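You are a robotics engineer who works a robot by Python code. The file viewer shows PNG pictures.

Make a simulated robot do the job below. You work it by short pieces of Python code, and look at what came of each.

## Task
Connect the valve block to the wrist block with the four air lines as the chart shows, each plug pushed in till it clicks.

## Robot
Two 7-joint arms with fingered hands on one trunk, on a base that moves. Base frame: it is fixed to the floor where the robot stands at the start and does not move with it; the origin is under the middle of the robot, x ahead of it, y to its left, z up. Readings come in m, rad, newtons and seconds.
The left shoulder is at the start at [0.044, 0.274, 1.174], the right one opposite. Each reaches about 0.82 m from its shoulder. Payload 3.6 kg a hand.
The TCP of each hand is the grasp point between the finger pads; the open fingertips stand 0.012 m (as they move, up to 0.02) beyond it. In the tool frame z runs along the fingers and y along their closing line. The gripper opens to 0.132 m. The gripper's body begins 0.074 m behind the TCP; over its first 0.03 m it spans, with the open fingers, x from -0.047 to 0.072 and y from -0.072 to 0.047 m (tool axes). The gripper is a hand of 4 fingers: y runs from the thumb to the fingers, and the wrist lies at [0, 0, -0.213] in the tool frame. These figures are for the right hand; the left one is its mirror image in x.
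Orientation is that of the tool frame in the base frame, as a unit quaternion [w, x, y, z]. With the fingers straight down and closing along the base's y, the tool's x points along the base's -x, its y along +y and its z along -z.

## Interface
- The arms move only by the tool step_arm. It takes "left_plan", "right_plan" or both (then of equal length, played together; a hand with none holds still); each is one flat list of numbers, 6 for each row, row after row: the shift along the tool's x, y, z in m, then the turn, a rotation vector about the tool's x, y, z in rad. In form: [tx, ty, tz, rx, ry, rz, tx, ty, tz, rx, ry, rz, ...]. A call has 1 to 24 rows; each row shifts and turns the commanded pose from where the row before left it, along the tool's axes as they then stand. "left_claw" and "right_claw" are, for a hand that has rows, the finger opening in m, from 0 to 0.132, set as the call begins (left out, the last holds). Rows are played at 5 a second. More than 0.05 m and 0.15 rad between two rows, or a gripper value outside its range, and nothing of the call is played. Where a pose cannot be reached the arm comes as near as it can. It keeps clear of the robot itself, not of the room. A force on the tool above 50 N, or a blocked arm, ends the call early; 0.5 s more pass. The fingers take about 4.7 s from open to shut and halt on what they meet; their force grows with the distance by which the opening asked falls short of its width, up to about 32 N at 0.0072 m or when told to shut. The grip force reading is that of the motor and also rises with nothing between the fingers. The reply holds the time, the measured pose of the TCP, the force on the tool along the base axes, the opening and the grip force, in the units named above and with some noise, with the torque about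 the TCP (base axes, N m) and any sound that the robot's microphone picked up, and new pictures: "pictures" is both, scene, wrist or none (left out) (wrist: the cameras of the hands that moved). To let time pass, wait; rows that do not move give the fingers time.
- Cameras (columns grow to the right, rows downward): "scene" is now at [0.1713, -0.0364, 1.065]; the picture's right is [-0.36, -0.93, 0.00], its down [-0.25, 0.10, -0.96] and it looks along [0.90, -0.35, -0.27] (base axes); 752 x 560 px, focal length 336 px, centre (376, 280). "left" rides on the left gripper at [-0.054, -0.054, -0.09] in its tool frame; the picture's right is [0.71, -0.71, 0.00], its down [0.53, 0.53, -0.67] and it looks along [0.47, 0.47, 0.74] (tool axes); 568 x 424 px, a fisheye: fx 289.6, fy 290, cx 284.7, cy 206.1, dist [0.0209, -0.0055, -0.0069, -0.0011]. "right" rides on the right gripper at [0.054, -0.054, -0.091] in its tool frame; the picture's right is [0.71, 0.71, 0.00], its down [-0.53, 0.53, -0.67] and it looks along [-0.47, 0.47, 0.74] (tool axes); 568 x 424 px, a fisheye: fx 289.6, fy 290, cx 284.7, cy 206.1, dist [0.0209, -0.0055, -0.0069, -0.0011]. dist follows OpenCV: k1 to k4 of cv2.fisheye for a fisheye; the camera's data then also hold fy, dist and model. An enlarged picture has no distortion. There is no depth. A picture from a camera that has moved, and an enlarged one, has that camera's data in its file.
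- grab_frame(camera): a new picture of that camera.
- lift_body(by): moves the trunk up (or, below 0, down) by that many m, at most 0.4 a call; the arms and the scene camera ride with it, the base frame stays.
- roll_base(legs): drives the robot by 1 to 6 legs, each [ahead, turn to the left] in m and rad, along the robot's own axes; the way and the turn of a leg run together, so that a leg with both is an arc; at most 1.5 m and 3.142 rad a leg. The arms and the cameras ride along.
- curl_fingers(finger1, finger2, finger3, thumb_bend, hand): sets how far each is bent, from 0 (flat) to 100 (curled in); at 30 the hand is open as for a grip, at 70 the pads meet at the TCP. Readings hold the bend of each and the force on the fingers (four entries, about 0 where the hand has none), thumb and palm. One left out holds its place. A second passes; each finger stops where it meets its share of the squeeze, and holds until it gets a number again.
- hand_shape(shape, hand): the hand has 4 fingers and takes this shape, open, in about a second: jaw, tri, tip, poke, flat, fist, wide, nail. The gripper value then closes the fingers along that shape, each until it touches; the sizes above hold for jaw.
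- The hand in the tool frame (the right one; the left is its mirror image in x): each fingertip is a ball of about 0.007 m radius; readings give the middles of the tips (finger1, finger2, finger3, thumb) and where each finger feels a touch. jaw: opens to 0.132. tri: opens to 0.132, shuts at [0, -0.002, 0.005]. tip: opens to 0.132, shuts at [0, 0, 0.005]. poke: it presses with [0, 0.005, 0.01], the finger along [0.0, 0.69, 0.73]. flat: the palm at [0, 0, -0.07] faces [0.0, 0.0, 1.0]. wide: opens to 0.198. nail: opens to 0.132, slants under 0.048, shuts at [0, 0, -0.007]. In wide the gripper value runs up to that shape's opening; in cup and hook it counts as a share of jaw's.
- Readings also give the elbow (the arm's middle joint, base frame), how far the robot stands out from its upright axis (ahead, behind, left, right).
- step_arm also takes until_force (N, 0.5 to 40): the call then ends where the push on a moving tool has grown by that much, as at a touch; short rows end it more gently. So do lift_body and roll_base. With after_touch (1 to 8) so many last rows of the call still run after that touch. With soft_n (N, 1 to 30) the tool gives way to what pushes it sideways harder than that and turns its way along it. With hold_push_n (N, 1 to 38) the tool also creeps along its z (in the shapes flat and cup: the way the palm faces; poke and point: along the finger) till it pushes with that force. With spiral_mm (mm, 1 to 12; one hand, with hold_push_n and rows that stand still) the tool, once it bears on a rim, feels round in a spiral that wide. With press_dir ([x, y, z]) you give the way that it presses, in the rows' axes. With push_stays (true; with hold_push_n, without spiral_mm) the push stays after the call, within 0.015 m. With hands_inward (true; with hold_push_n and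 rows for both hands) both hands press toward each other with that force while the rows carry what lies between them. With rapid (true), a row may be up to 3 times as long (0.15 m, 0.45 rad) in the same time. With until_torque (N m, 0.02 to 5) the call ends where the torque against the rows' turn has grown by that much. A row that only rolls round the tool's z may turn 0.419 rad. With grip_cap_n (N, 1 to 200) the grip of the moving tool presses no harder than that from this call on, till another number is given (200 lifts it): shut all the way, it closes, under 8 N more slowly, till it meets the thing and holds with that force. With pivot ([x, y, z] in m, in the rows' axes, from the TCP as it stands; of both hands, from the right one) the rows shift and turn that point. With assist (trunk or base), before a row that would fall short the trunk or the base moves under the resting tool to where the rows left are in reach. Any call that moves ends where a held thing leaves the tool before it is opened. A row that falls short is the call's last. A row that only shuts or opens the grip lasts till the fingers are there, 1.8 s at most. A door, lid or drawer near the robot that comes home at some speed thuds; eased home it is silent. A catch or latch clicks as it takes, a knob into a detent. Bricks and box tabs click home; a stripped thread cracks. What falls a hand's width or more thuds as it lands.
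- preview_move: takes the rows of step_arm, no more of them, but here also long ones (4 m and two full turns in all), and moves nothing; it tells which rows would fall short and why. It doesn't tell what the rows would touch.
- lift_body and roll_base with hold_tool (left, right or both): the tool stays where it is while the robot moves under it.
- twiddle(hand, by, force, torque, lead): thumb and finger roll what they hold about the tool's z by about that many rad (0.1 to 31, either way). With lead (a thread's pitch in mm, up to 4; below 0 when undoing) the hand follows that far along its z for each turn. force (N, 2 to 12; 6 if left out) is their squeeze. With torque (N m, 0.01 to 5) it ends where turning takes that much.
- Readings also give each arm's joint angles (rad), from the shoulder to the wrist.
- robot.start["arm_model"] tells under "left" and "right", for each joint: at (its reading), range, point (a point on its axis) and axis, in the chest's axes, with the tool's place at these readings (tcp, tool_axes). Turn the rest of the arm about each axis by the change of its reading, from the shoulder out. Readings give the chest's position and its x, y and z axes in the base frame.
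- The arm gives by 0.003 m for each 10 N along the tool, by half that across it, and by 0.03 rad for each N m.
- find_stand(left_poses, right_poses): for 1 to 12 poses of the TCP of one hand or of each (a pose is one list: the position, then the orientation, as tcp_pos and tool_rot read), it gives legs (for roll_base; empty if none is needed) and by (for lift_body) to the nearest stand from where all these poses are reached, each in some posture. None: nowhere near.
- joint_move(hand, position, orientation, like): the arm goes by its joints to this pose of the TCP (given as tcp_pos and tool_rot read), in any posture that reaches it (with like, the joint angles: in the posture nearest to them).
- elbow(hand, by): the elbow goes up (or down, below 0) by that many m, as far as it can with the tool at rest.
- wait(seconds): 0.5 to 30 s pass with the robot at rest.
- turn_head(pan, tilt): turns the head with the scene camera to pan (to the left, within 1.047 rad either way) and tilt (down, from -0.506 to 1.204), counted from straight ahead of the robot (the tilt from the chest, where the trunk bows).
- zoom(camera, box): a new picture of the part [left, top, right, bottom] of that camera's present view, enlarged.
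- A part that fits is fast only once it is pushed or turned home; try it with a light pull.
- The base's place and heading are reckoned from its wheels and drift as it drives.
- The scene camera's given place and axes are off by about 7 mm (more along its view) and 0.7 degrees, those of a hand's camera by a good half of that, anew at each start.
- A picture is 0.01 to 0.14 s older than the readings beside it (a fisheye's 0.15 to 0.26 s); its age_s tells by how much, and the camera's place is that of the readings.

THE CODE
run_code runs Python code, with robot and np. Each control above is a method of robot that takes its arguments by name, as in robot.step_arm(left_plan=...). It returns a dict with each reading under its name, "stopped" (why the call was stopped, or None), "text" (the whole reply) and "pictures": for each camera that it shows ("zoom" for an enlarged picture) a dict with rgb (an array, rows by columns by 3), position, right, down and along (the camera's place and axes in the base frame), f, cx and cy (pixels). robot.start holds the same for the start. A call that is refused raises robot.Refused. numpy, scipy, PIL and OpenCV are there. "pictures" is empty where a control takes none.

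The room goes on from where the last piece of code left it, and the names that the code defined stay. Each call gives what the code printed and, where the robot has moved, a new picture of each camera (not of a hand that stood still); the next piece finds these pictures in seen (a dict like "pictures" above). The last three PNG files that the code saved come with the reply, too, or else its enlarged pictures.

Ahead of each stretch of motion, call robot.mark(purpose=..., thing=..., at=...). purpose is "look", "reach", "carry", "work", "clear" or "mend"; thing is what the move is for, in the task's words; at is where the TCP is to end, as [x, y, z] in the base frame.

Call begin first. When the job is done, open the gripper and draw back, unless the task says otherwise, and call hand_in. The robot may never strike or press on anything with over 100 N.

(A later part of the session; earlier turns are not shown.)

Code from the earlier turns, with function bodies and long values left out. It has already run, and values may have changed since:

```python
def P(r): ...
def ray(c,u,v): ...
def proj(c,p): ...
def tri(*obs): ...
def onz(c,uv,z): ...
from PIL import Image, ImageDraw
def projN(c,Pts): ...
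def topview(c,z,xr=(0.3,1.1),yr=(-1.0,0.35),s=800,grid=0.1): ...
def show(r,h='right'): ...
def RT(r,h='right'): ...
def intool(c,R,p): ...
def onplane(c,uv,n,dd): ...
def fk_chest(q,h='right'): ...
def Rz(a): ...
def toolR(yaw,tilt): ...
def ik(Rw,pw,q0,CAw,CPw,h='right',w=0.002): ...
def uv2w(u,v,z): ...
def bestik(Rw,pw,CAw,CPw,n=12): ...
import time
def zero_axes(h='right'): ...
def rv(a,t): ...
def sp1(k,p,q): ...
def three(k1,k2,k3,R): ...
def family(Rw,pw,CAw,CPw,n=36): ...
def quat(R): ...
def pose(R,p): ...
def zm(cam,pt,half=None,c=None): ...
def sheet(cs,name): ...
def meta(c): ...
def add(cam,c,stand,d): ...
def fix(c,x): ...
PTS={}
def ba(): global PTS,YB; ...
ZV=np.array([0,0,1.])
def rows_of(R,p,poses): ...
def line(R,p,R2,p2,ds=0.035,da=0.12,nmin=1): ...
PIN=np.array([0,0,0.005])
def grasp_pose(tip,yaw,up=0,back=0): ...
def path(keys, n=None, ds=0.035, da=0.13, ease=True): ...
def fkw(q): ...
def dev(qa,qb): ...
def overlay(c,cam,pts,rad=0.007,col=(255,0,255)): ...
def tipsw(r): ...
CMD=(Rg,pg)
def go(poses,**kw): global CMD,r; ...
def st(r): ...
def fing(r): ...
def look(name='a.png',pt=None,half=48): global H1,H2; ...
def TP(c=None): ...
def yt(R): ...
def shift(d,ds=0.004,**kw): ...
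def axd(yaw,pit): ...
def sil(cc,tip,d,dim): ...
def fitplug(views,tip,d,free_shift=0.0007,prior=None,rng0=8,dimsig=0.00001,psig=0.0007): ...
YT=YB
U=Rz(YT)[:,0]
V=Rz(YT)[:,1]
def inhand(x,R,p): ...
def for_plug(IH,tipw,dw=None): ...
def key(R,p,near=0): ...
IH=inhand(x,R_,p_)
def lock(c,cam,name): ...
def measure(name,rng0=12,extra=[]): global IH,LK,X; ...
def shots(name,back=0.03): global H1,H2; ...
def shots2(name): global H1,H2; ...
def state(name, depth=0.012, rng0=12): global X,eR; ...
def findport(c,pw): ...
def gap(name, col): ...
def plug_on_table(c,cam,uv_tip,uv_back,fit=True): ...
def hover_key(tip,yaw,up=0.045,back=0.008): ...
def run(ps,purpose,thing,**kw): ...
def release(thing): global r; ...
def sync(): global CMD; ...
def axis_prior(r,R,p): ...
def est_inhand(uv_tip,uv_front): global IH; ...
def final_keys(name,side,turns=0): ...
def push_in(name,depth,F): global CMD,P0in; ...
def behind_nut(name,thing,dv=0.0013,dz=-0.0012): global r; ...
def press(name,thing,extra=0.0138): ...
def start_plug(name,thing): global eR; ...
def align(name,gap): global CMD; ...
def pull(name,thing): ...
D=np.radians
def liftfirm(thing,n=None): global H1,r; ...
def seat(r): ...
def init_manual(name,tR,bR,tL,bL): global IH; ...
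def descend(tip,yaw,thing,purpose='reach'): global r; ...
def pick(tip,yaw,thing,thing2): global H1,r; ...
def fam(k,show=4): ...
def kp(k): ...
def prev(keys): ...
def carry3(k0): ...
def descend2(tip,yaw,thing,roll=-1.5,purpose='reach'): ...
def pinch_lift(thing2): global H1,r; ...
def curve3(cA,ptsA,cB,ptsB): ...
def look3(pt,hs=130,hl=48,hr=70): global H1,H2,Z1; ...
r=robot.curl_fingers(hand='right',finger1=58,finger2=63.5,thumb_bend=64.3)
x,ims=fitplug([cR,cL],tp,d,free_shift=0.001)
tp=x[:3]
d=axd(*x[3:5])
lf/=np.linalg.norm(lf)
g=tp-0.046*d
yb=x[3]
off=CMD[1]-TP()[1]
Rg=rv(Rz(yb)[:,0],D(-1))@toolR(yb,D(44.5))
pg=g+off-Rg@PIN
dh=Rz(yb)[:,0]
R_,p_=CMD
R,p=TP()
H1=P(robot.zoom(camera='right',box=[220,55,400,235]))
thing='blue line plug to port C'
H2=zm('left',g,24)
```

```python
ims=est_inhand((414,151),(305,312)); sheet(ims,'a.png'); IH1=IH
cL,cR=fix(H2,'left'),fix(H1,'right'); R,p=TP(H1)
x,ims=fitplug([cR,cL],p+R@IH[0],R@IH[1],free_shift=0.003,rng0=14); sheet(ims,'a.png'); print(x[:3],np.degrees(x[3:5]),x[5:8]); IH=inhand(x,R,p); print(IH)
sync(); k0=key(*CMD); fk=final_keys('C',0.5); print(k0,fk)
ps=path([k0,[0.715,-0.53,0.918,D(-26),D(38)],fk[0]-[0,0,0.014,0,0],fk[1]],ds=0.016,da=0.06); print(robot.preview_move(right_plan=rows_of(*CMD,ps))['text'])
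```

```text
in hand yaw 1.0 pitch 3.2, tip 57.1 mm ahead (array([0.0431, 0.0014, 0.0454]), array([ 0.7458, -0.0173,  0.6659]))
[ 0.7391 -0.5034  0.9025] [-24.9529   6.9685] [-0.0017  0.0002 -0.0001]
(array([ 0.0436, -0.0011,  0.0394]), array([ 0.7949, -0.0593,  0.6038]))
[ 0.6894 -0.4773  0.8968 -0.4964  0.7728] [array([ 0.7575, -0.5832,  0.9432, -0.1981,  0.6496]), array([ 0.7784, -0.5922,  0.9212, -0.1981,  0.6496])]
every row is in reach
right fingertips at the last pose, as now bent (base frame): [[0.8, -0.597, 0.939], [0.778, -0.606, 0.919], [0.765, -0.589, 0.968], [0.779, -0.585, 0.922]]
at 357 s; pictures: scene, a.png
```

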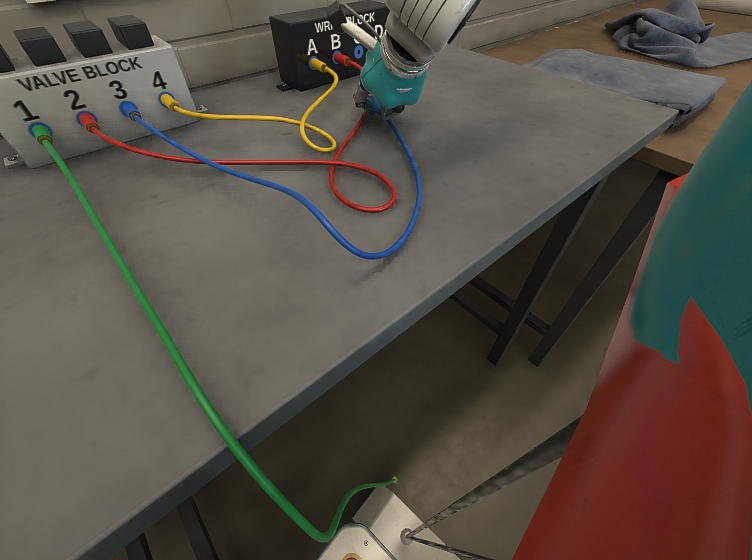

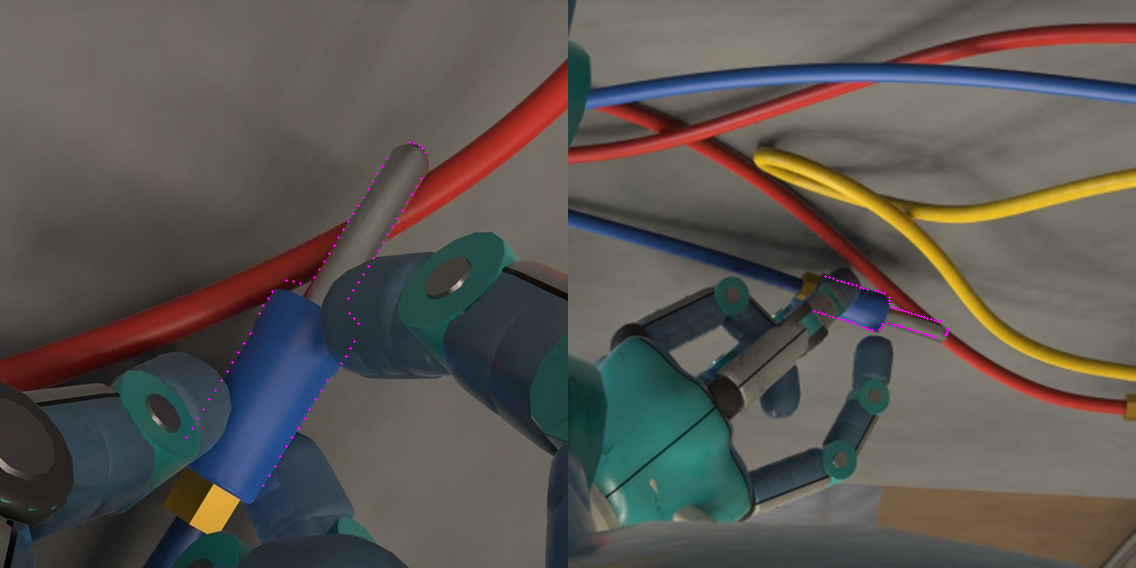

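```python
run(ps,'carry',thing); fing(r); seat(r); time.sleep(0.3); shots('C'); eR=measure('C')
```

```text
13 [0.015 0.057] every row is in reach
["right joints allow a turn about the tool's z of: [6.283, -2.094]"]
t 359.7 pinch [ 0.7768 -0.5928  0.9224] yaw -11.8 tilt 37.3 F [-0.4, 0.2, -0.7]  ff [0.0, 9.9, 0.0, 0.0, 9.9, 0.0] w 0.0143 q [1.559, 1.161, -2.559, 1.234, 0.618, 0.026, -2.838] None
bend [57.0, 63.0, 100.0, 69.0] ff [0.0, 9.9, 0.0, 0.0, 9.9, 0.0] tips [[0.0284, -0.0007, 0.0046], [-0.0003, 0.0139, 0.009], [0.0171, 0.0001, -0.0396], [-0.0005, -0.0069, 0.0052]] touch [None, [0.0007, 0.0115, 0.0084], None, [0.0001, -0.0026, 0.0053]]
contact angles below the tips [-24.0, -4.0]
right port px [382.8 149.1] ring r 0.0105 shift [ 0.     -0.0011  0.0008]
left port px [333.2 276.8] ring r 0.0106 shift [ 0.0004 -0.0005  0.0022]
tip-port u,v,z mm [-11.9  -2.9   0.6] yaw err -0.5 pitch 0.6 resid [ 0.1  0.  -0. ]
at 360 s; pictures: scene, right, a.png
```

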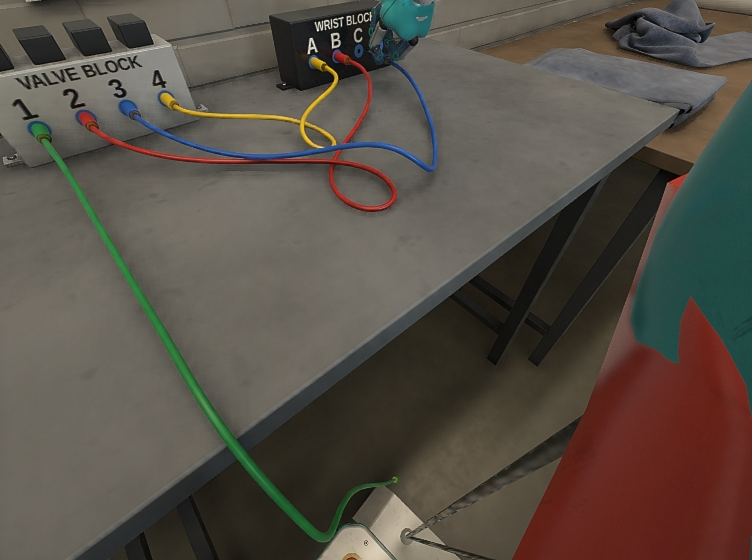

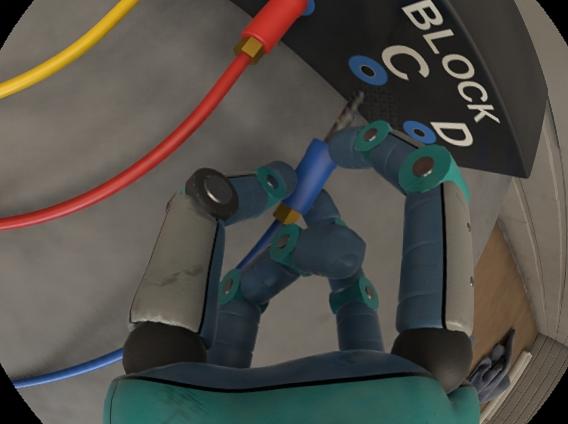

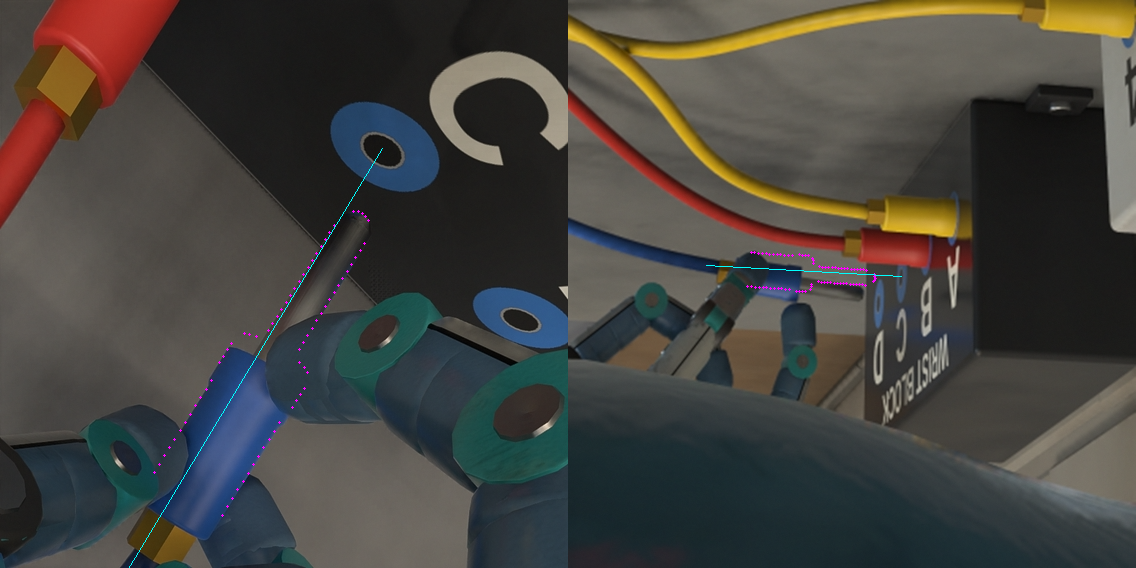

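```python
init_manual('C',(359,219),(152,553),(862-568,295),(719-568,271)); eR=measure('C')
im=Image.open('a.png'); big=im.crop((700,200,960,340)).resize((1040,560),Image.BICUBIC); sheet([im.crop((0,0,568,568)),big],'a.png')
```

```text
right port px [382.8 149.1] ring r 0.0105 shift [ 0.     -0.0011  0.0008]
left port px [333.2 276.8] ring r 0.0106 shift [ 0.0004 -0.0005  0.0022]
manual: tip [-18.5   2.3   9.3] yaw err 3.6 pitch 7.0 len 0.0652 [0.0002, 0.0002] [0.0009, 0.0009]
right port px [382.8 149.1] ring r 0.0105 shift [ 0.     -0.0011  0.0008]
left port px [333.2 276.8] ring r 0.0106 shift [ 0.0004 -0.0005  0.0022]
tip-port u,v,z mm [-17.3   1.9   9. ] yaw err 2.5 pitch 6.4 resid [-0.3 -0.   0.1]
at 360 s; pictures: a.png
```

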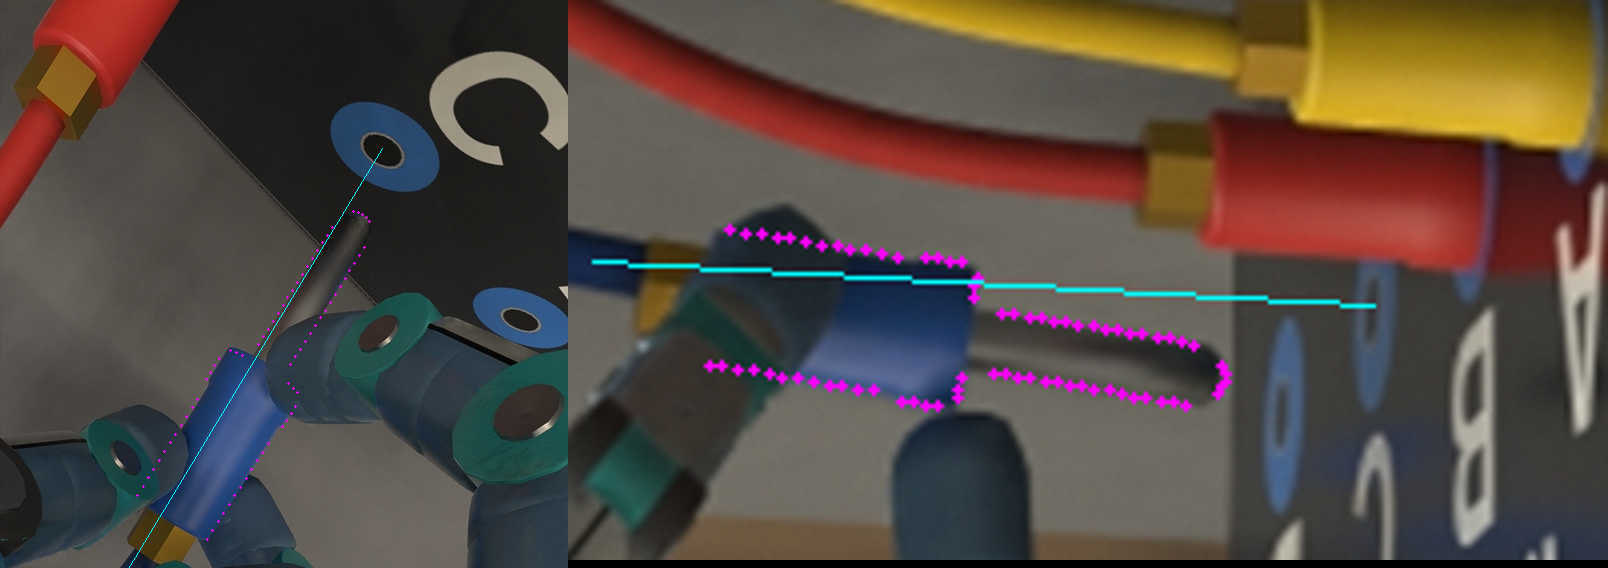

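```python
lock0=lock
def lock(c,cam,name): return lock0(c,cam,'D' if (cam=='left' and name=='C') else name)
eR=measure('C'); LS=lock0(H2,'left','D')[1]
align('C',0.0045); shots('C'); sheet([H1,H2],'a.png'); fing(r)
```

```text
right port px [382.8 149.1] ring r 0.0105 shift [ 0.     -0.0011  0.0008]
left port px [310.6 303.2] ring r 0.0106 shift [ 0.0004 -0.0005  0.0022]
tip-port u,v,z mm [-17.3   1.9   9. ] yaw err 2.5 pitch 6.4 resid [-0.3 -0.   0.1]
left port px [310.6 303.2] ring r 0.0106 shift [ 0.0004 -0.0005  0.0022]
["right joints allow a turn about the tool's z of: [4.887, -1.745]"]
t 362.9 pinch [ 0.7914 -0.5934  0.918 ] yaw -14.0 tilt 31.0 F [-0.6, -0.3, -0.5]  ff [0.0, 9.9, 0.1, 0.0, 9.9, 0.0] w 0.0143 q [1.333, 1.211, -2.054, 1.075, -1.178, 0.374, -1.265] None
bend [57.0, 63.0, 100.0, 69.0] ff [0.0, 9.9, 0.1, 0.0, 9.9, 0.0] tips [[0.0296, 0.0002, 0.0052], [-0.0003, 0.0139, 0.009], [0.0171, 0.0001, -0.0396], [-0.0005, -0.0069, 0.0052]] touch [None, [0.0002, 0.0113, 0.0082], None, [0.0003, -0.003, 0.0044]]
at 363 s; pictures: scene, right, a.png
```

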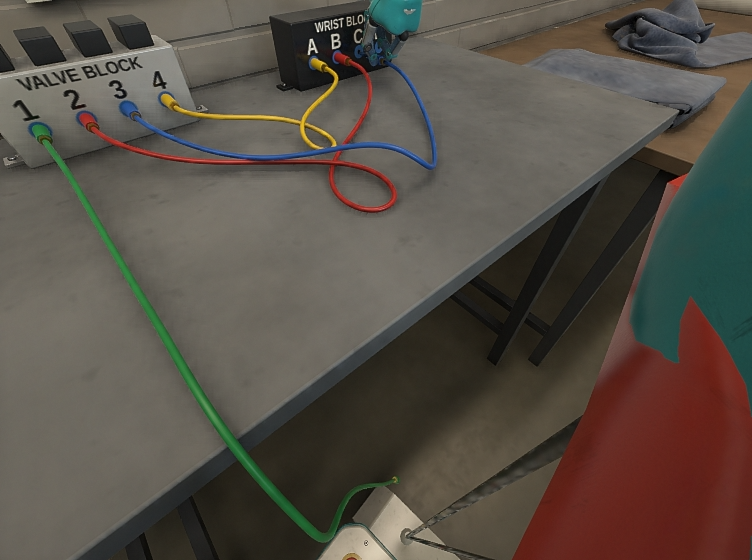

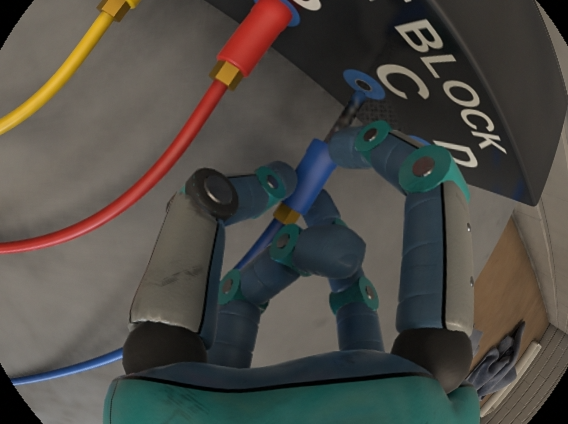

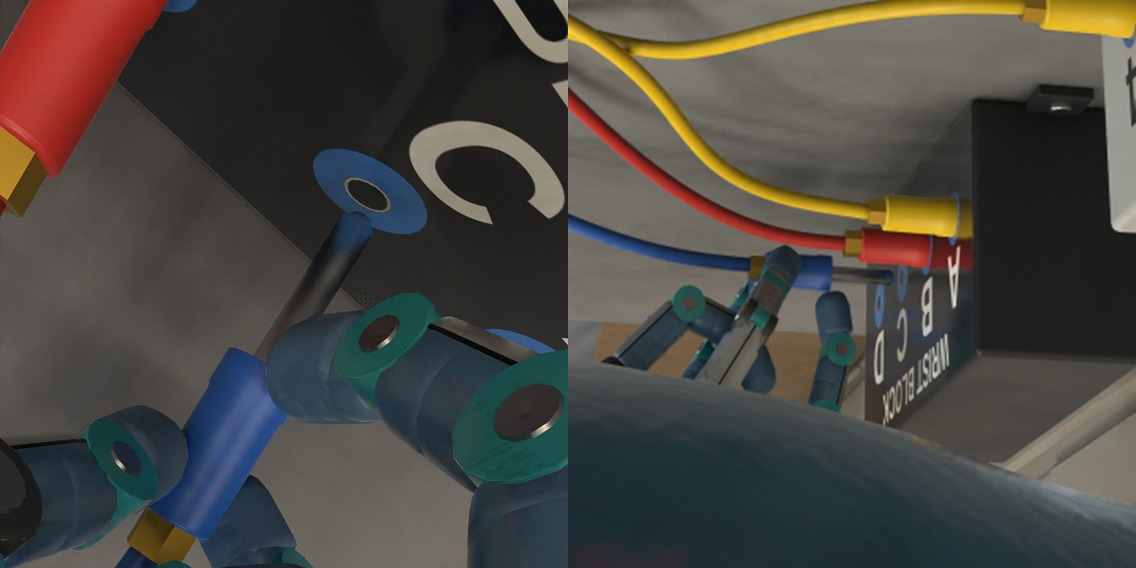

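```python
eR=measure('C')
im=Image.open('a.png'); big=im.crop((700,200,960,340)).resize((1040,560),Image.BICUBIC); sheet([im.crop((0,0,568,568)),big],'a.png')
```

```text
right port px [368.1 193.2] ring r 0.0104 shift [-0.0012 -0.002   0.0007]
left port px [311.2 303.8] ring r 0.0105 shift [ 0.0004 -0.0005  0.0024]
tip-port u,v,z mm [-3.  -1.3  0. ] yaw err 1.3 pitch 1.6 resid [-0.2 -0.1  0.2]
at 363 s; pictures: a.png
```

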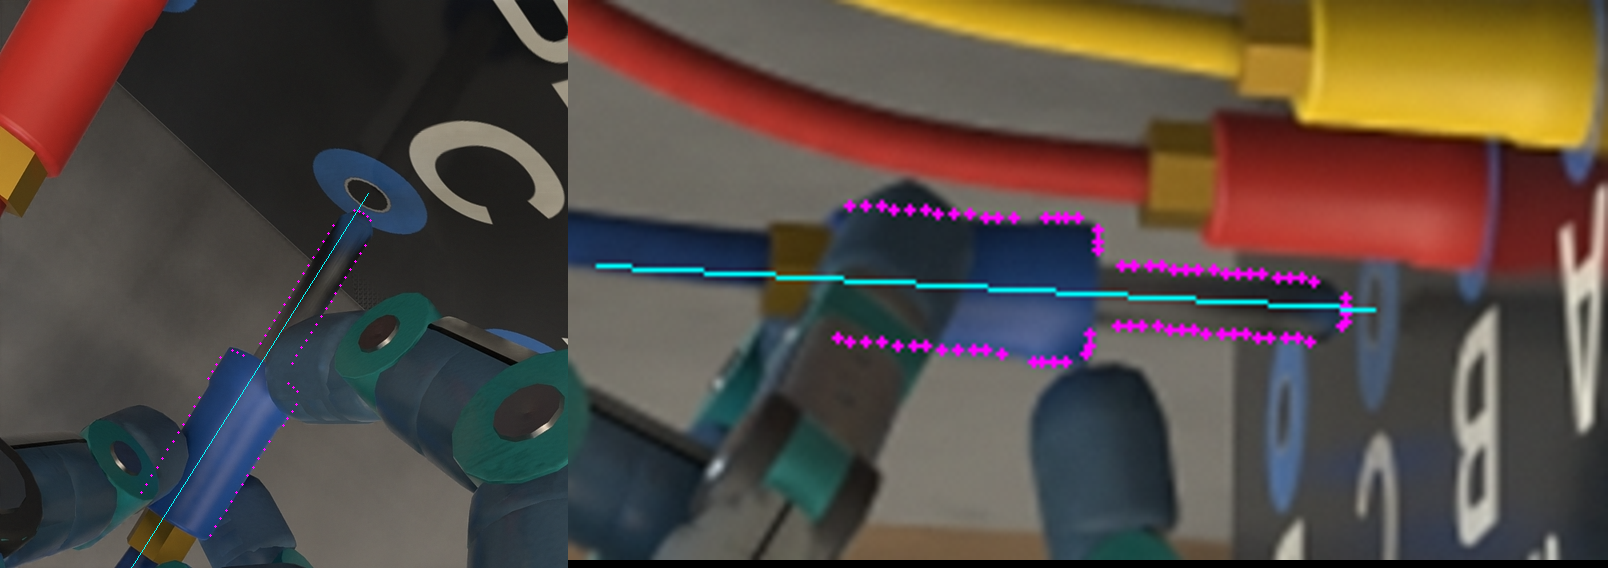

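```python
robot.mark(purpose='work',thing=thing,at=(CMD[1]+0.015*U).tolist())
push_in('C',0.0128,7); time.sleep(0.3); shots('C'); sheet([H1,H2],'a.png')
```

```text
["right joints allow a turn about the tool's z of: [4.712, -1.745]"]
t 365.4 pinch [ 0.8048 -0.5961  0.9213] yaw -15.5 tilt 29.3 F [-3.4, -2.8, -0.6]  ff [0.1, 6.3, 0.0, 0.0, 2.6, 0.0] w 0.0163 q [1.302, 1.15, -1.99, 0.948, -1.11, 0.471, -1.339] None
bend [57.0, 66.0, 100.0, 68.0] ff [0.1, 6.3, 0.0, 0.0, 2.6, 0.0] tips [[0.0286, 0.0004, 0.0055], [-0.0008, 0.0093, 0.0079], [0.0171, 0.0001, -0.0396], [0.0001, -0.0123, 0.0068]] touch [None, [-0.0008, 0.0064, 0.0073], None, [0.0012, -0.0076, 0.0071]]
depth 0.009761692547243683
at 366 s; pictures: scene, right, a.png
```

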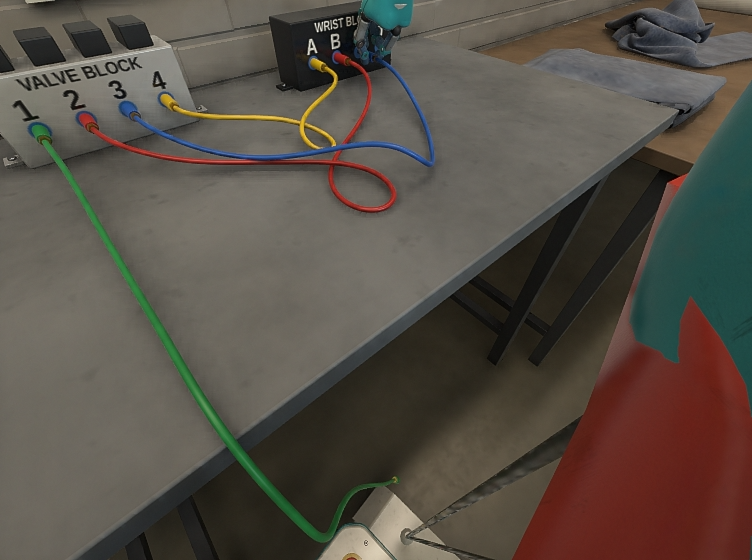

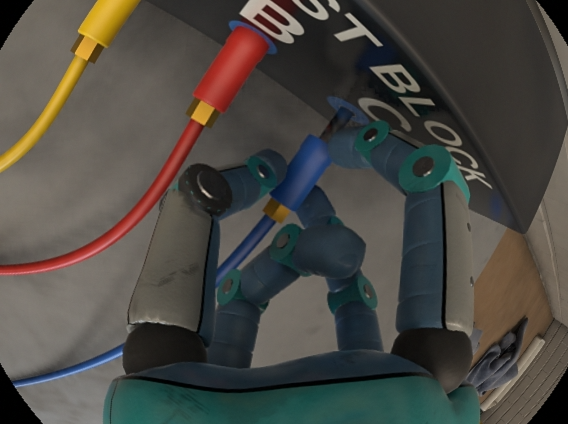

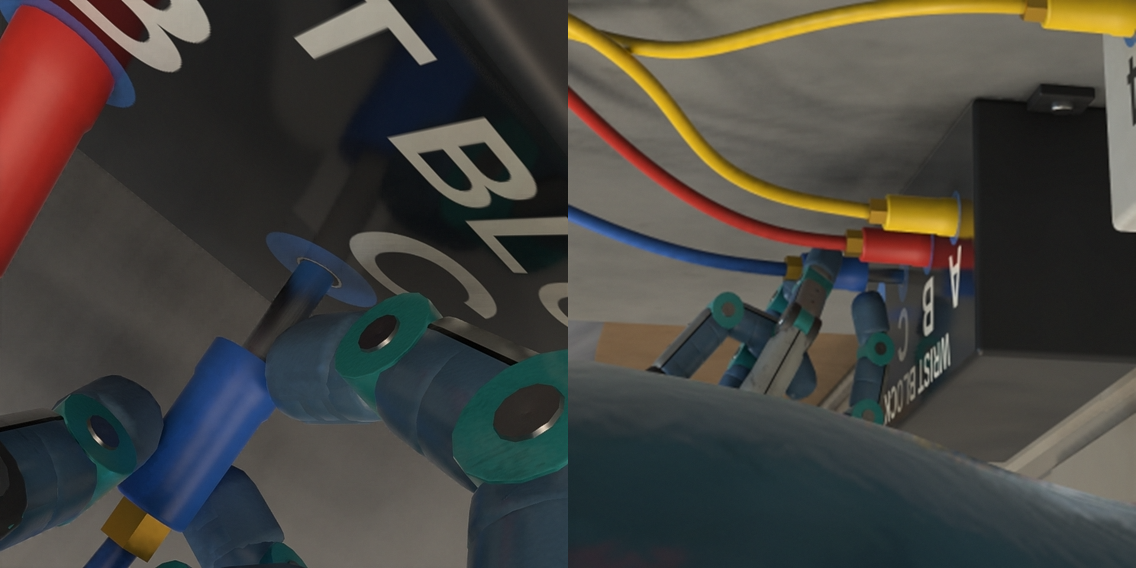

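```python
X[:3]=PTS['C']+0.011*U
try: behind_nut('C',thing,dv=0.0008,dz=-0.0012)
except Exception as e: print('err',e)
X[:3]=PTS['C']+0.011*U; time.sleep(0.3); shots('C'); sheet([H1,H2],'a.png')
```

```text
["right joints allow a turn about the tool's z of: [6.283, -2.094]"]
t 368.6 pinch [ 0.783  -0.5959  0.9196] yaw -8.0 tilt 43.1 F [0.4, -0.3, 0.7]  ff [0.0, 0.0, 0.0, 0.1, 0.0, 0.1] w 0.0191 q [1.442, 1.222, -2.398, 1.222, -1.258, -0.087, -1.119] None
t 369.4 pinch [ 0.7833 -0.5955  0.9194] yaw -8.2 tilt 43.0 F [0.0, 0.1, -0.5] [0.21, 0.12, 0.04] ff [0.0, 0.0, 0.0, 0.0, 0.2, 0.0] w 0.0144 q [1.44, 1.22, -2.396, 1.222, -1.257, -0.086, -1.121] None
bend [57.0, 69.0, 100.0, 70.0] ff [0.0, 0.0, 0.0, 0.0, 0.2, 0.0] tips [[0.0286, -0.0004, 0.0049], [0.0003, 0.0089, 0.0038], [0.0171, 0.0001, -0.0396], [-0.0001, -0.0076, 0.0049]] touch None
right port px [423.8 118.5] ring r 0.0107 shift [ 0.0005 -0.0008  0.0009]
left port px [327.3 303.8] ring r 0.0105 shift [-0.0017 -0.0005  0.0018]
depth 11.0 mm yaw 1.1 pitch 0.7; pinch 73.6 mm behind tip, off v -0.1 z 2.1
at 369 s; pictures: scene, right, a.png
```

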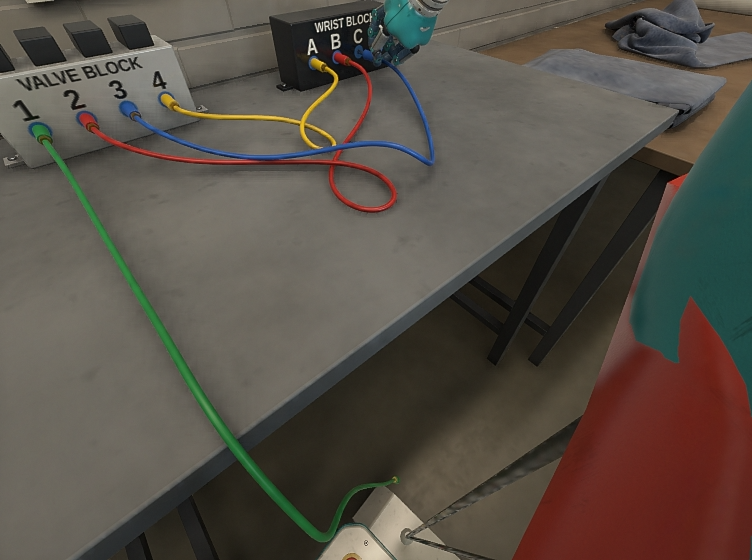

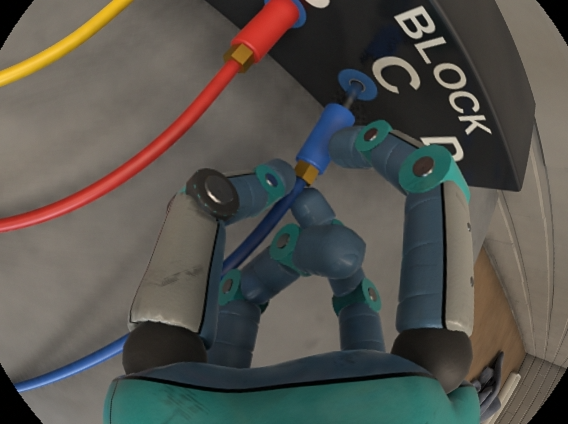

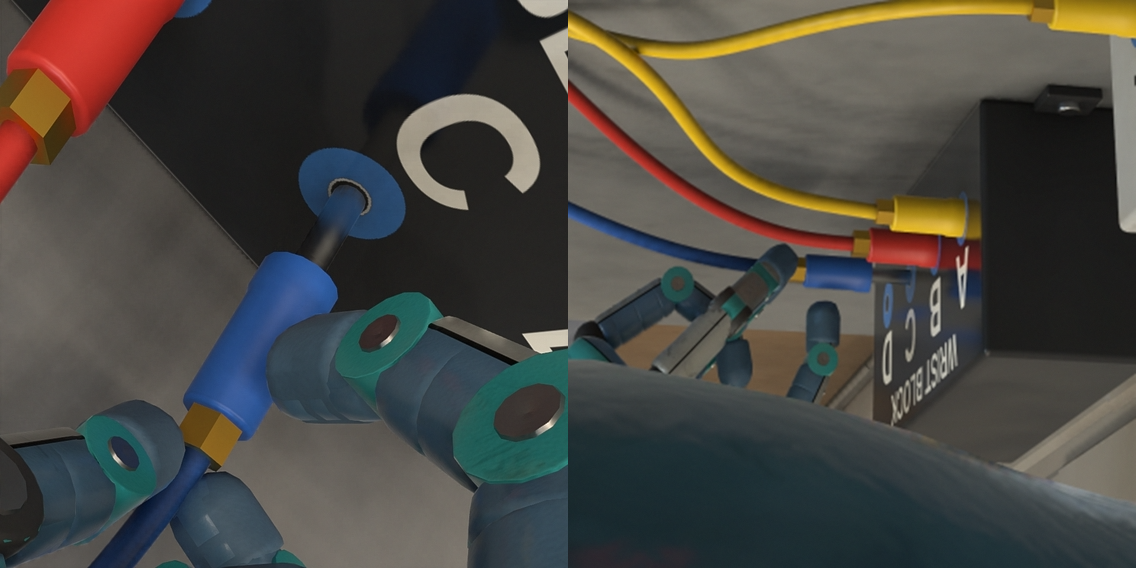

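```python
if press('C',thing): pull('C',thing)
```

```text
["right joints allow a turn about the tool's z of: [6.283, -1.92]", "stopped in row 10 (right hand): the force on the tool changed by as much as was asked; the commanded pose now lies on the row's line, as far along as the tool got"]
t 372.0 pinch [ 0.7914 -0.597   0.9143] yaw -7.9 tilt 42.1 F [-1.8, 2.9, 0.5]  ff [0.1, 0.0, 0.1, 0.0, 4.8, 0.0] w 0.0146 q [1.25, 1.267, -2.032, 1.159, -1.358, 0.086, -1.208] stopped in row 10 (right hand): the force on the tool changed by as much as was asked; the commanded pose now lies on the row's line, as far along as the tool got
bend [57.0, 71.0, 100.0, 70.0] ff [0.1, 0.0, 0.1, 0.0, 4.8, 0.0] tips [[0.0286, -0.0004, 0.0049], [-0.0002, 0.0072, 0.0014], [0.0171, 0.0001, -0.0396], [-0.0001, -0.0061, 0.0061]] touch [None, None, None, [0.0035, -0.0052, 0.0078]]
at 372 s; pictures: scene, right, a.png
```

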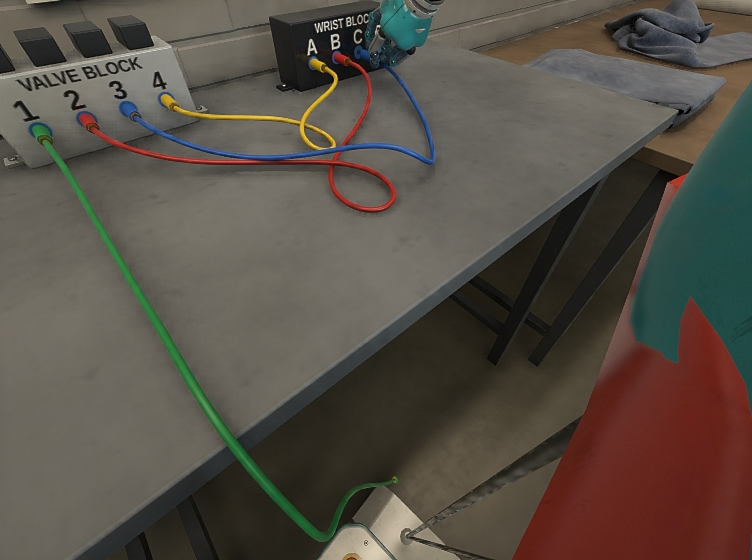

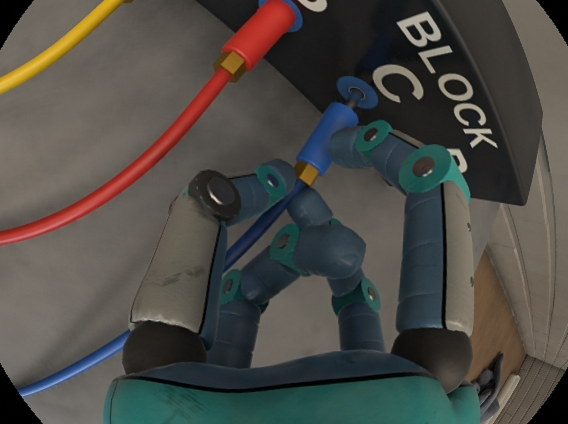

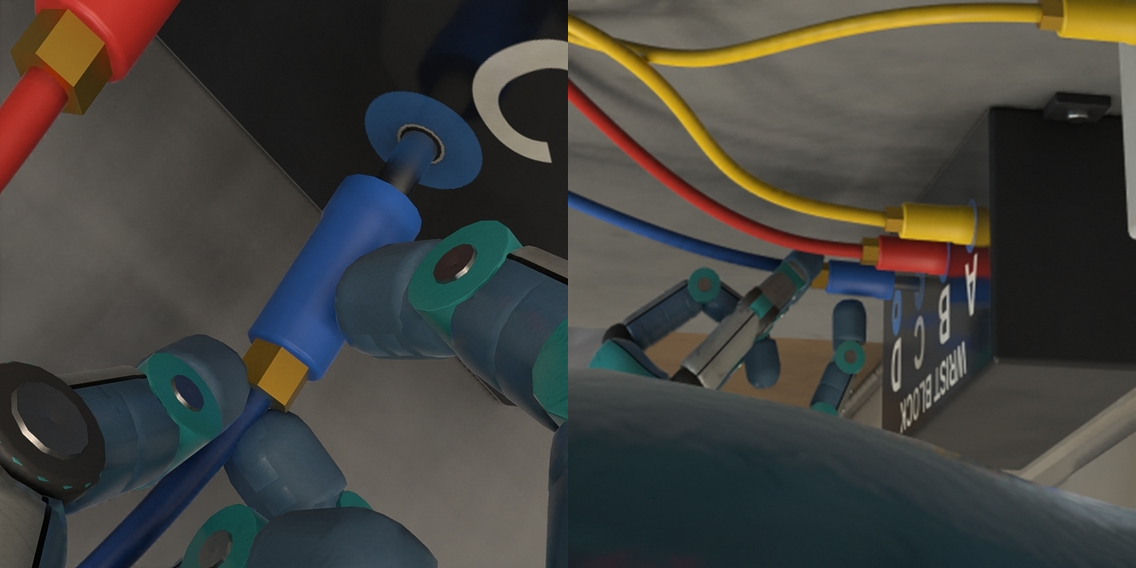

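```python
print(r['text']); state('C',0.018)
```

```text
time_s: 372.0
left_tcp_pos: [0.7711, 0.3391, 1.0922]
left_tool_rot: [0.079, 0.936, -0.34, 0.036]
left_force: [0.2, 0.2, -0.7]
left_ft_torque: [0.03, -0.01, 0.01]
left_width: 0.1317
left_grasp_force: 0.1
left_shape: jaw
left_bend: [30.0, 30.0, 30.0, 30.0]
left_finger forces: [0.1, 0.0, 0.1, 0.0, 0.1, 0.1]
left_fingertips: [[-0.0724, -0.0002, 0.0046], [0.0002, 0.0729, 0.0057], [0.0729, -0.0004, 0.0054], [0.0003, -0.0732, 0.0053]]
left_joint angles: [1.58, 1.065, -1.573, 1.18, -1.134, 1.372, 1.25]
left_elbow: [0.4881, 0.4632, 1.3274]
right_tcp_pos: [0.7881, -0.5965, 0.918]
right_tool_rot: [0.024, 0.931, -0.065, 0.358]
right_force: [-1.8, 2.9, 0.5]
right_ft_torque: [0.04, 0.0, 0.05]
right_width: 0.0146
right_grasp_force: 2.8
right_shape: fingers
right_bend: [57.0, 71.0, 100.0, 70.0]
right_finger forces: [0.1, 0.0, 0.1, 0.0, 4.8, 0.0]
right_fingertips: [[0.0286, -0.0004, 0.0049], [-0.0002, 0.0072, 0.0014], [0.0171, 0.0001, -0.0396], [-0.0001, -0.0061, 0.0061]]
right_touch: [-, -, -, [0.0035, -0.0052, 0.0078]]
right_joint angles: [1.25, 1.267, -2.032, 1.159, -1.358, 0.086, -1.208]
right_elbow: [0.4294, -0.5312, 1.2635]
right joints allow a turn about the tool's z of: [6.283, -1.92]
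trunk travel left (down, up): [-0.528, 0.148]
robot x, y, heading: [0.2084, 0.0016, 0.0]
stands out: [0.632, 0.257, 0.534, 0.642]
chest position: [0.2066, 0.0004, 1.2512]
chest axes: [[1.0, 0.0002, -0.0065], [-0.0002, 1.0, 0.0], [0.0065, 0.0, 1.0]]
head pan, tilt: [-0.848, 0.85]
stopped in row 10 (right hand): the force on the tool changed by as much as was asked; the commanded pose now lies on the row's line, as far along as the tool got
right port px [421.2 142.6] ring r 0.0106 shift [-0.0003 -0.002   0.0011]
left port px [328.2 311.7] ring r 0.0105 shift [-0.0017 -0.0005  0.0018]
depth 17.0 mm yaw 0.4 pitch 1.1; pinch 71.8 mm behind tip, off v -2.4 z -2.4
at 372 s; pictures: a.png
```

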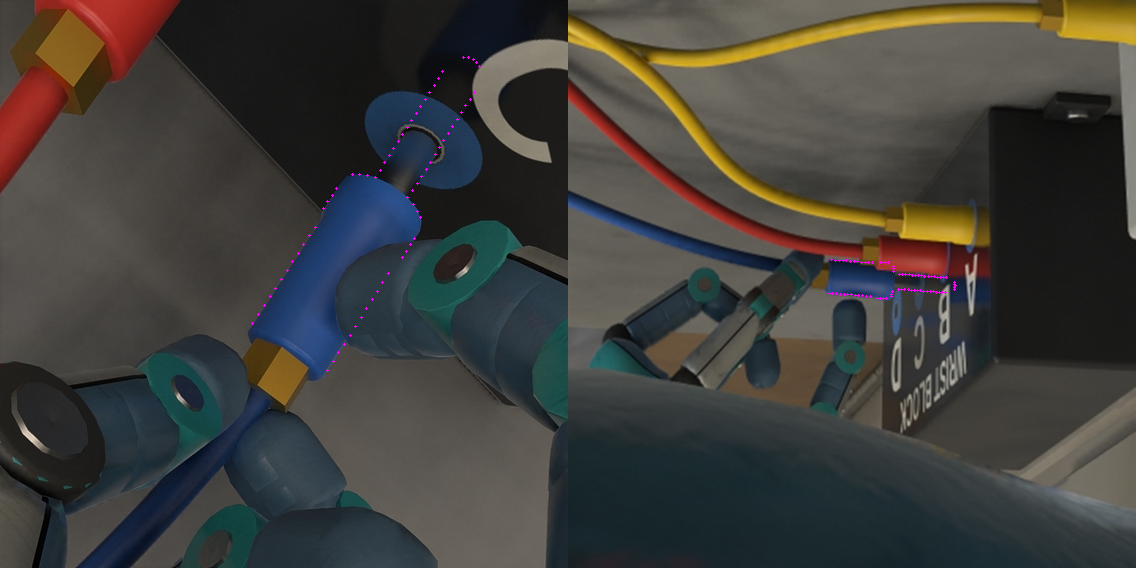

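```python
def behind_nut2(name,thing,depth,dv=0.0008,dz=-0.0012,tilt=40,op=65.5,purpose='work'):
    global r
    Rp=toolR(YT,np.radians(tilt)); pp=PTS[name]-(0.0725-depth)*U+dv*V+dz*ZV-Rp@PIN
    robot.mark(purpose=purpose,thing=thing,at=pp.tolist())
    r=robot.curl_fingers(hand='right',finger1=58,finger2=op,thumb_bend=op); sync()
    go(line(*CMD,Rp,pp,ds=0.006,da=0.05)); st(r)
    r=robot.curl_fingers(hand='right',finger2=76,thumb_bend=72.5); st(r); fing(r)
    time.sleep(0.25); return state(name,depth)
s_,o_=behind_nut2('C',thing,0.017,dv=0.0012,dz=-0.0018,tilt=39.5,purpose='mend')
if abs(o_@V)<0.002 and abs(o_[2])<0.0025:
    X[:3]=PTS['C']+0.017*U
    if press('C',thing): pull('C',thing)
```

```text
["right joints allow a turn about the tool's z of: [6.283, -1.745]"]
t 374.1 pinch [ 0.7919 -0.5975  0.9191] yaw -8.1 tilt 39.6 F [0.1, -0.4, 0.2]  ff [0.1, 0.0, 0.0, 0.1, 0.0, 0.0] w 0.0165 q [1.234, 1.283, -1.953, 1.154, -1.312, 0.183, -1.293] None
t 375.3 pinch [ 0.7914 -0.5954  0.92  ] yaw -8.1 tilt 39.6 F [1.2, 1.8, 0.1] [-0.25, 1.36, 0.07] ff [0.0, 0.3, 0.0, 0.1, 1.0, 0.0] w 0.0134 q [1.236, 1.283, -1.955, 1.155, -1.312, 0.183, -1.292] None
bend [57.0, 68.0, 100.0, 69.0] ff [0.0, 0.3, 0.0, 0.1, 1.0, 0.0] tips [[0.027, -0.0001, 0.0048], [-0.0004, 0.0115, 0.0052], [0.0171, 0.0001, -0.0396], [0.0005, -0.0056, 0.0043]] touch [None, None, None, [0.0045, -0.003, 0.0083]]
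right port px [417.5 147.6] ring r 0.0106 shift [-0.0004 -0.0023  0.0012]
left port px [327.5 303.7] ring r 0.0105 shift [-0.0017 -0.0005  0.0018]
depth 17.1 mm yaw 2.1 pitch 0.2; pinch 71.4 mm behind tip, off v -2.1 z 0.2
at 375 s; pictures: scene, right, a.png
```

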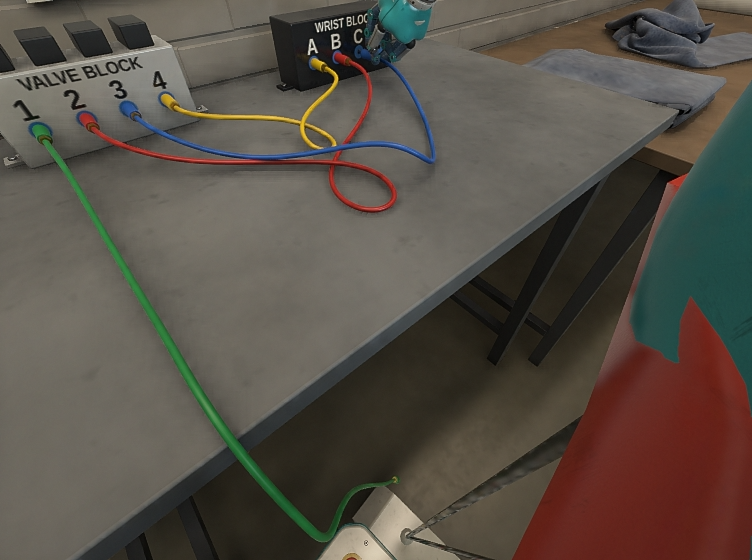

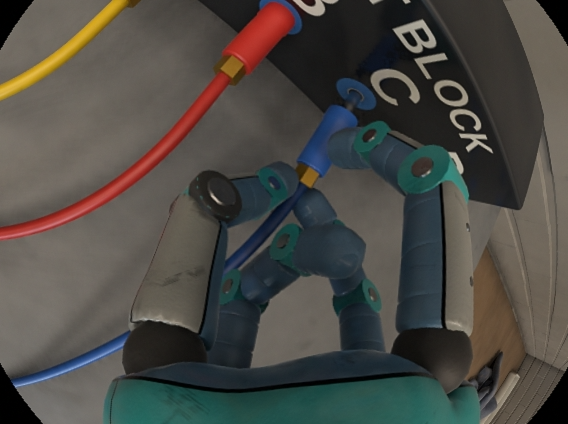

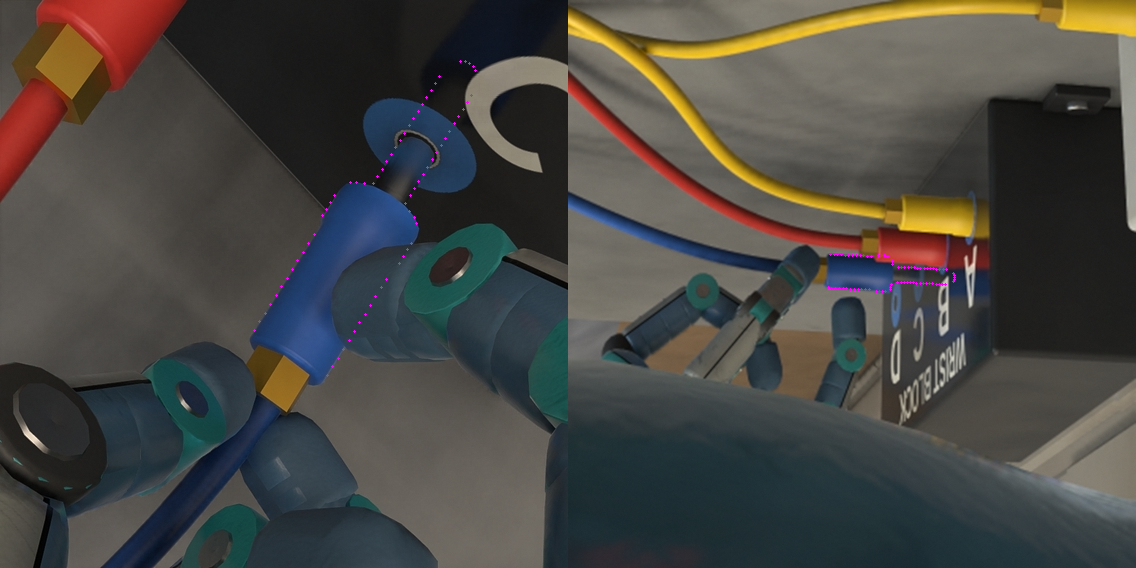

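```python
def press2(name,thing,depth,lat=np.zeros(3),extra=0.0125):
    R_,p_=CMD; L=0.0303-depth+extra
    robot.mark(purpose='work',thing=thing,at=(p_+lat+(0.0303-depth+0.003)*U).tolist())
    p1=p_+lat+0.001*U
    go([(R_,p1)]+line(R_,p1,R_,p_+lat+L*U,ds=0.002),until_force=28); st(r); fing(r)
    shots2(name); sheet([H1,H2],'a.png'); return 'snap' in r['text'] or 'click' in r['text']
if press2('C',thing,0.017,0.0025*V): pull('C',thing)
```

```text
["right joints allow a turn about the tool's z of: [5.934, -1.571]", "stopped in row 12 (right hand): the force on the tool changed by as much as was asked; the commanded pose now lies on the row's line, as far along as the tool got"]
t 378.2 pinch [ 0.7947 -0.5964  0.9183] yaw -8.1 tilt 38.1 F [-9.5, 5.8, 4.3]  ff [0.1, 1.6, 0.0, 0.0, 6.6, 0.0] w 0.0138 q [1.196, 1.255, -1.874, 1.094, -1.257, 0.255, -1.381] stopped in row 12 (right hand): the force on the tool changed by as much as was asked; the commanded pose now lies on the row's line, as far along as the tool got
bend [57.0, 69.0, 100.0, 69.0] ff [0.1, 1.6, 0.0, 0.0, 6.6, 0.0] tips [[0.027, -0.0001, 0.0048], [0.0001, 0.0099, 0.0042], [0.0171, 0.0001, -0.0396], [0.0005, -0.0056, 0.0043]] touch [None, [0.0016, 0.0071, 0.0073], None, [0.0029, -0.004, 0.0068]]
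at 378 s; pictures: scene, right, a.png
```

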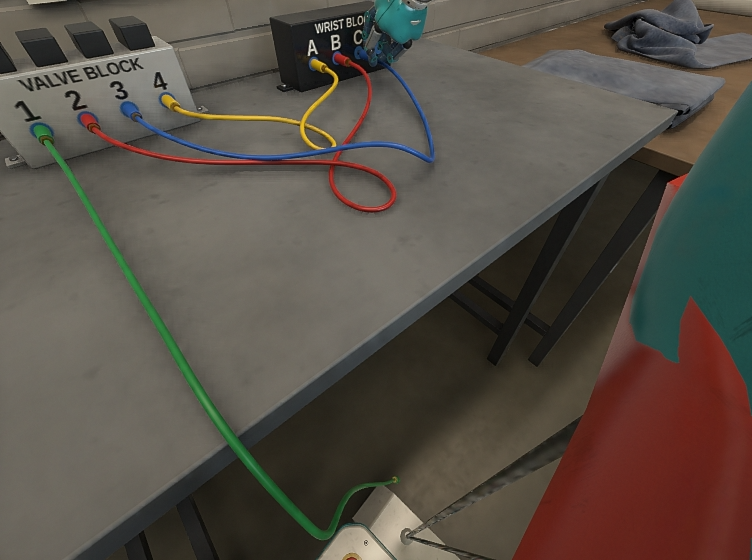

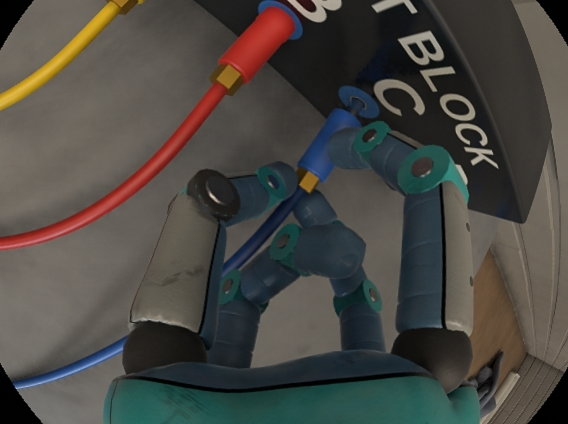

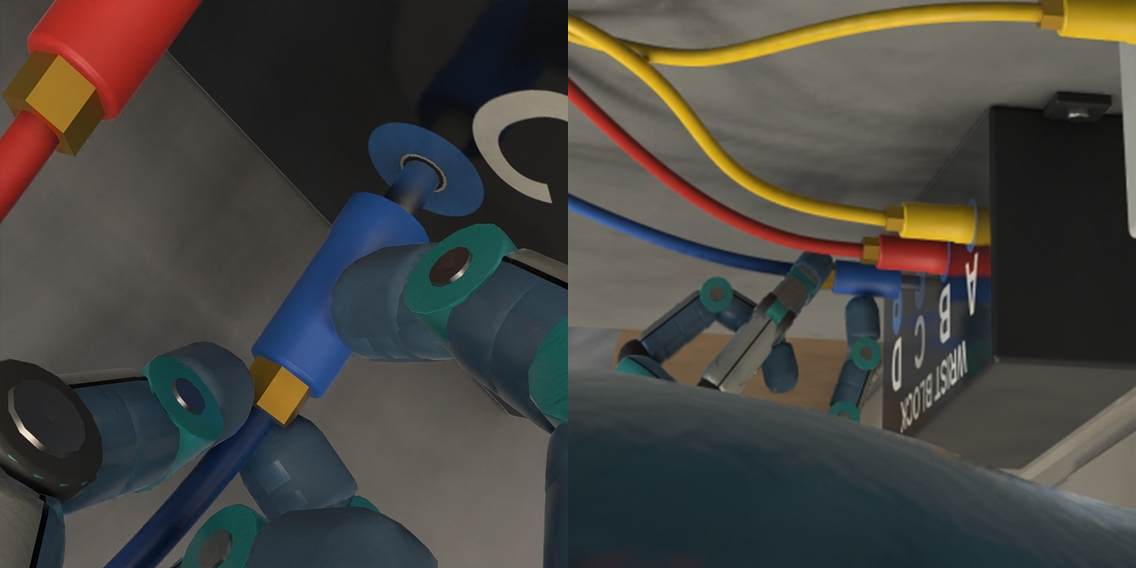

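```python
CMD=(toolR(YT,D(39.5)),CMD[1]); R_,p_=CMD
def FU():
    F=np.array(r.get('right_mean force') or r['right_force']); o=np.array([F@U,F@V,F[2]]); print('F u,v,z',o.round(1)); return o
p1=p_+0.0025*V+0.0018*ZV+0.001*U
go([(R_,p1),(R_,p1),(R_,p1)]); st(r); FU(); fing(r); state('C',0.020)
```

```text
["right joints allow a turn about the tool's z of: [5.934, -1.571]"]
t 379.1 pinch [ 0.7954 -0.5964  0.9183] yaw -8.2 tilt 37.7 F [-11.1, 5.0, 2.6] [-11.19, 4.64, 3.58] ff [0.0, 2.5, 0.1, 0.0, 6.4, 0.0] w 0.0137 q [1.203, 1.255, -1.885, 1.098, -1.265, 0.258, -1.367] None
F u,v,z [-11.7   3.    3.6]
bend [57.0, 68.0, 100.0, 70.0] ff [0.0, 2.5, 0.1, 0.0, 6.4, 0.0] tips [[0.027, -0.0001, 0.0048], [0.0001, 0.0099, 0.0042], [0.0171, 0.0001, -0.0396], [0.0005, -0.0056, 0.0043]] touch [None, [0.0031, 0.0073, 0.0066], None, [0.0018, -0.0032, 0.007]]
right port px [422.4 172. ] ring r 0.0106 shift [-0.0002 -0.0013  0.0007]
left port px [328.5 282.7] ring r 0.0106 shift [-0.0018 -0.0028  0.0112]
depth 20.8 mm yaw 5.7 pitch 10.8; pinch 70.7 mm behind tip, off v 2.9 z 7.5
at 379 s; pictures: scene, a.png
```

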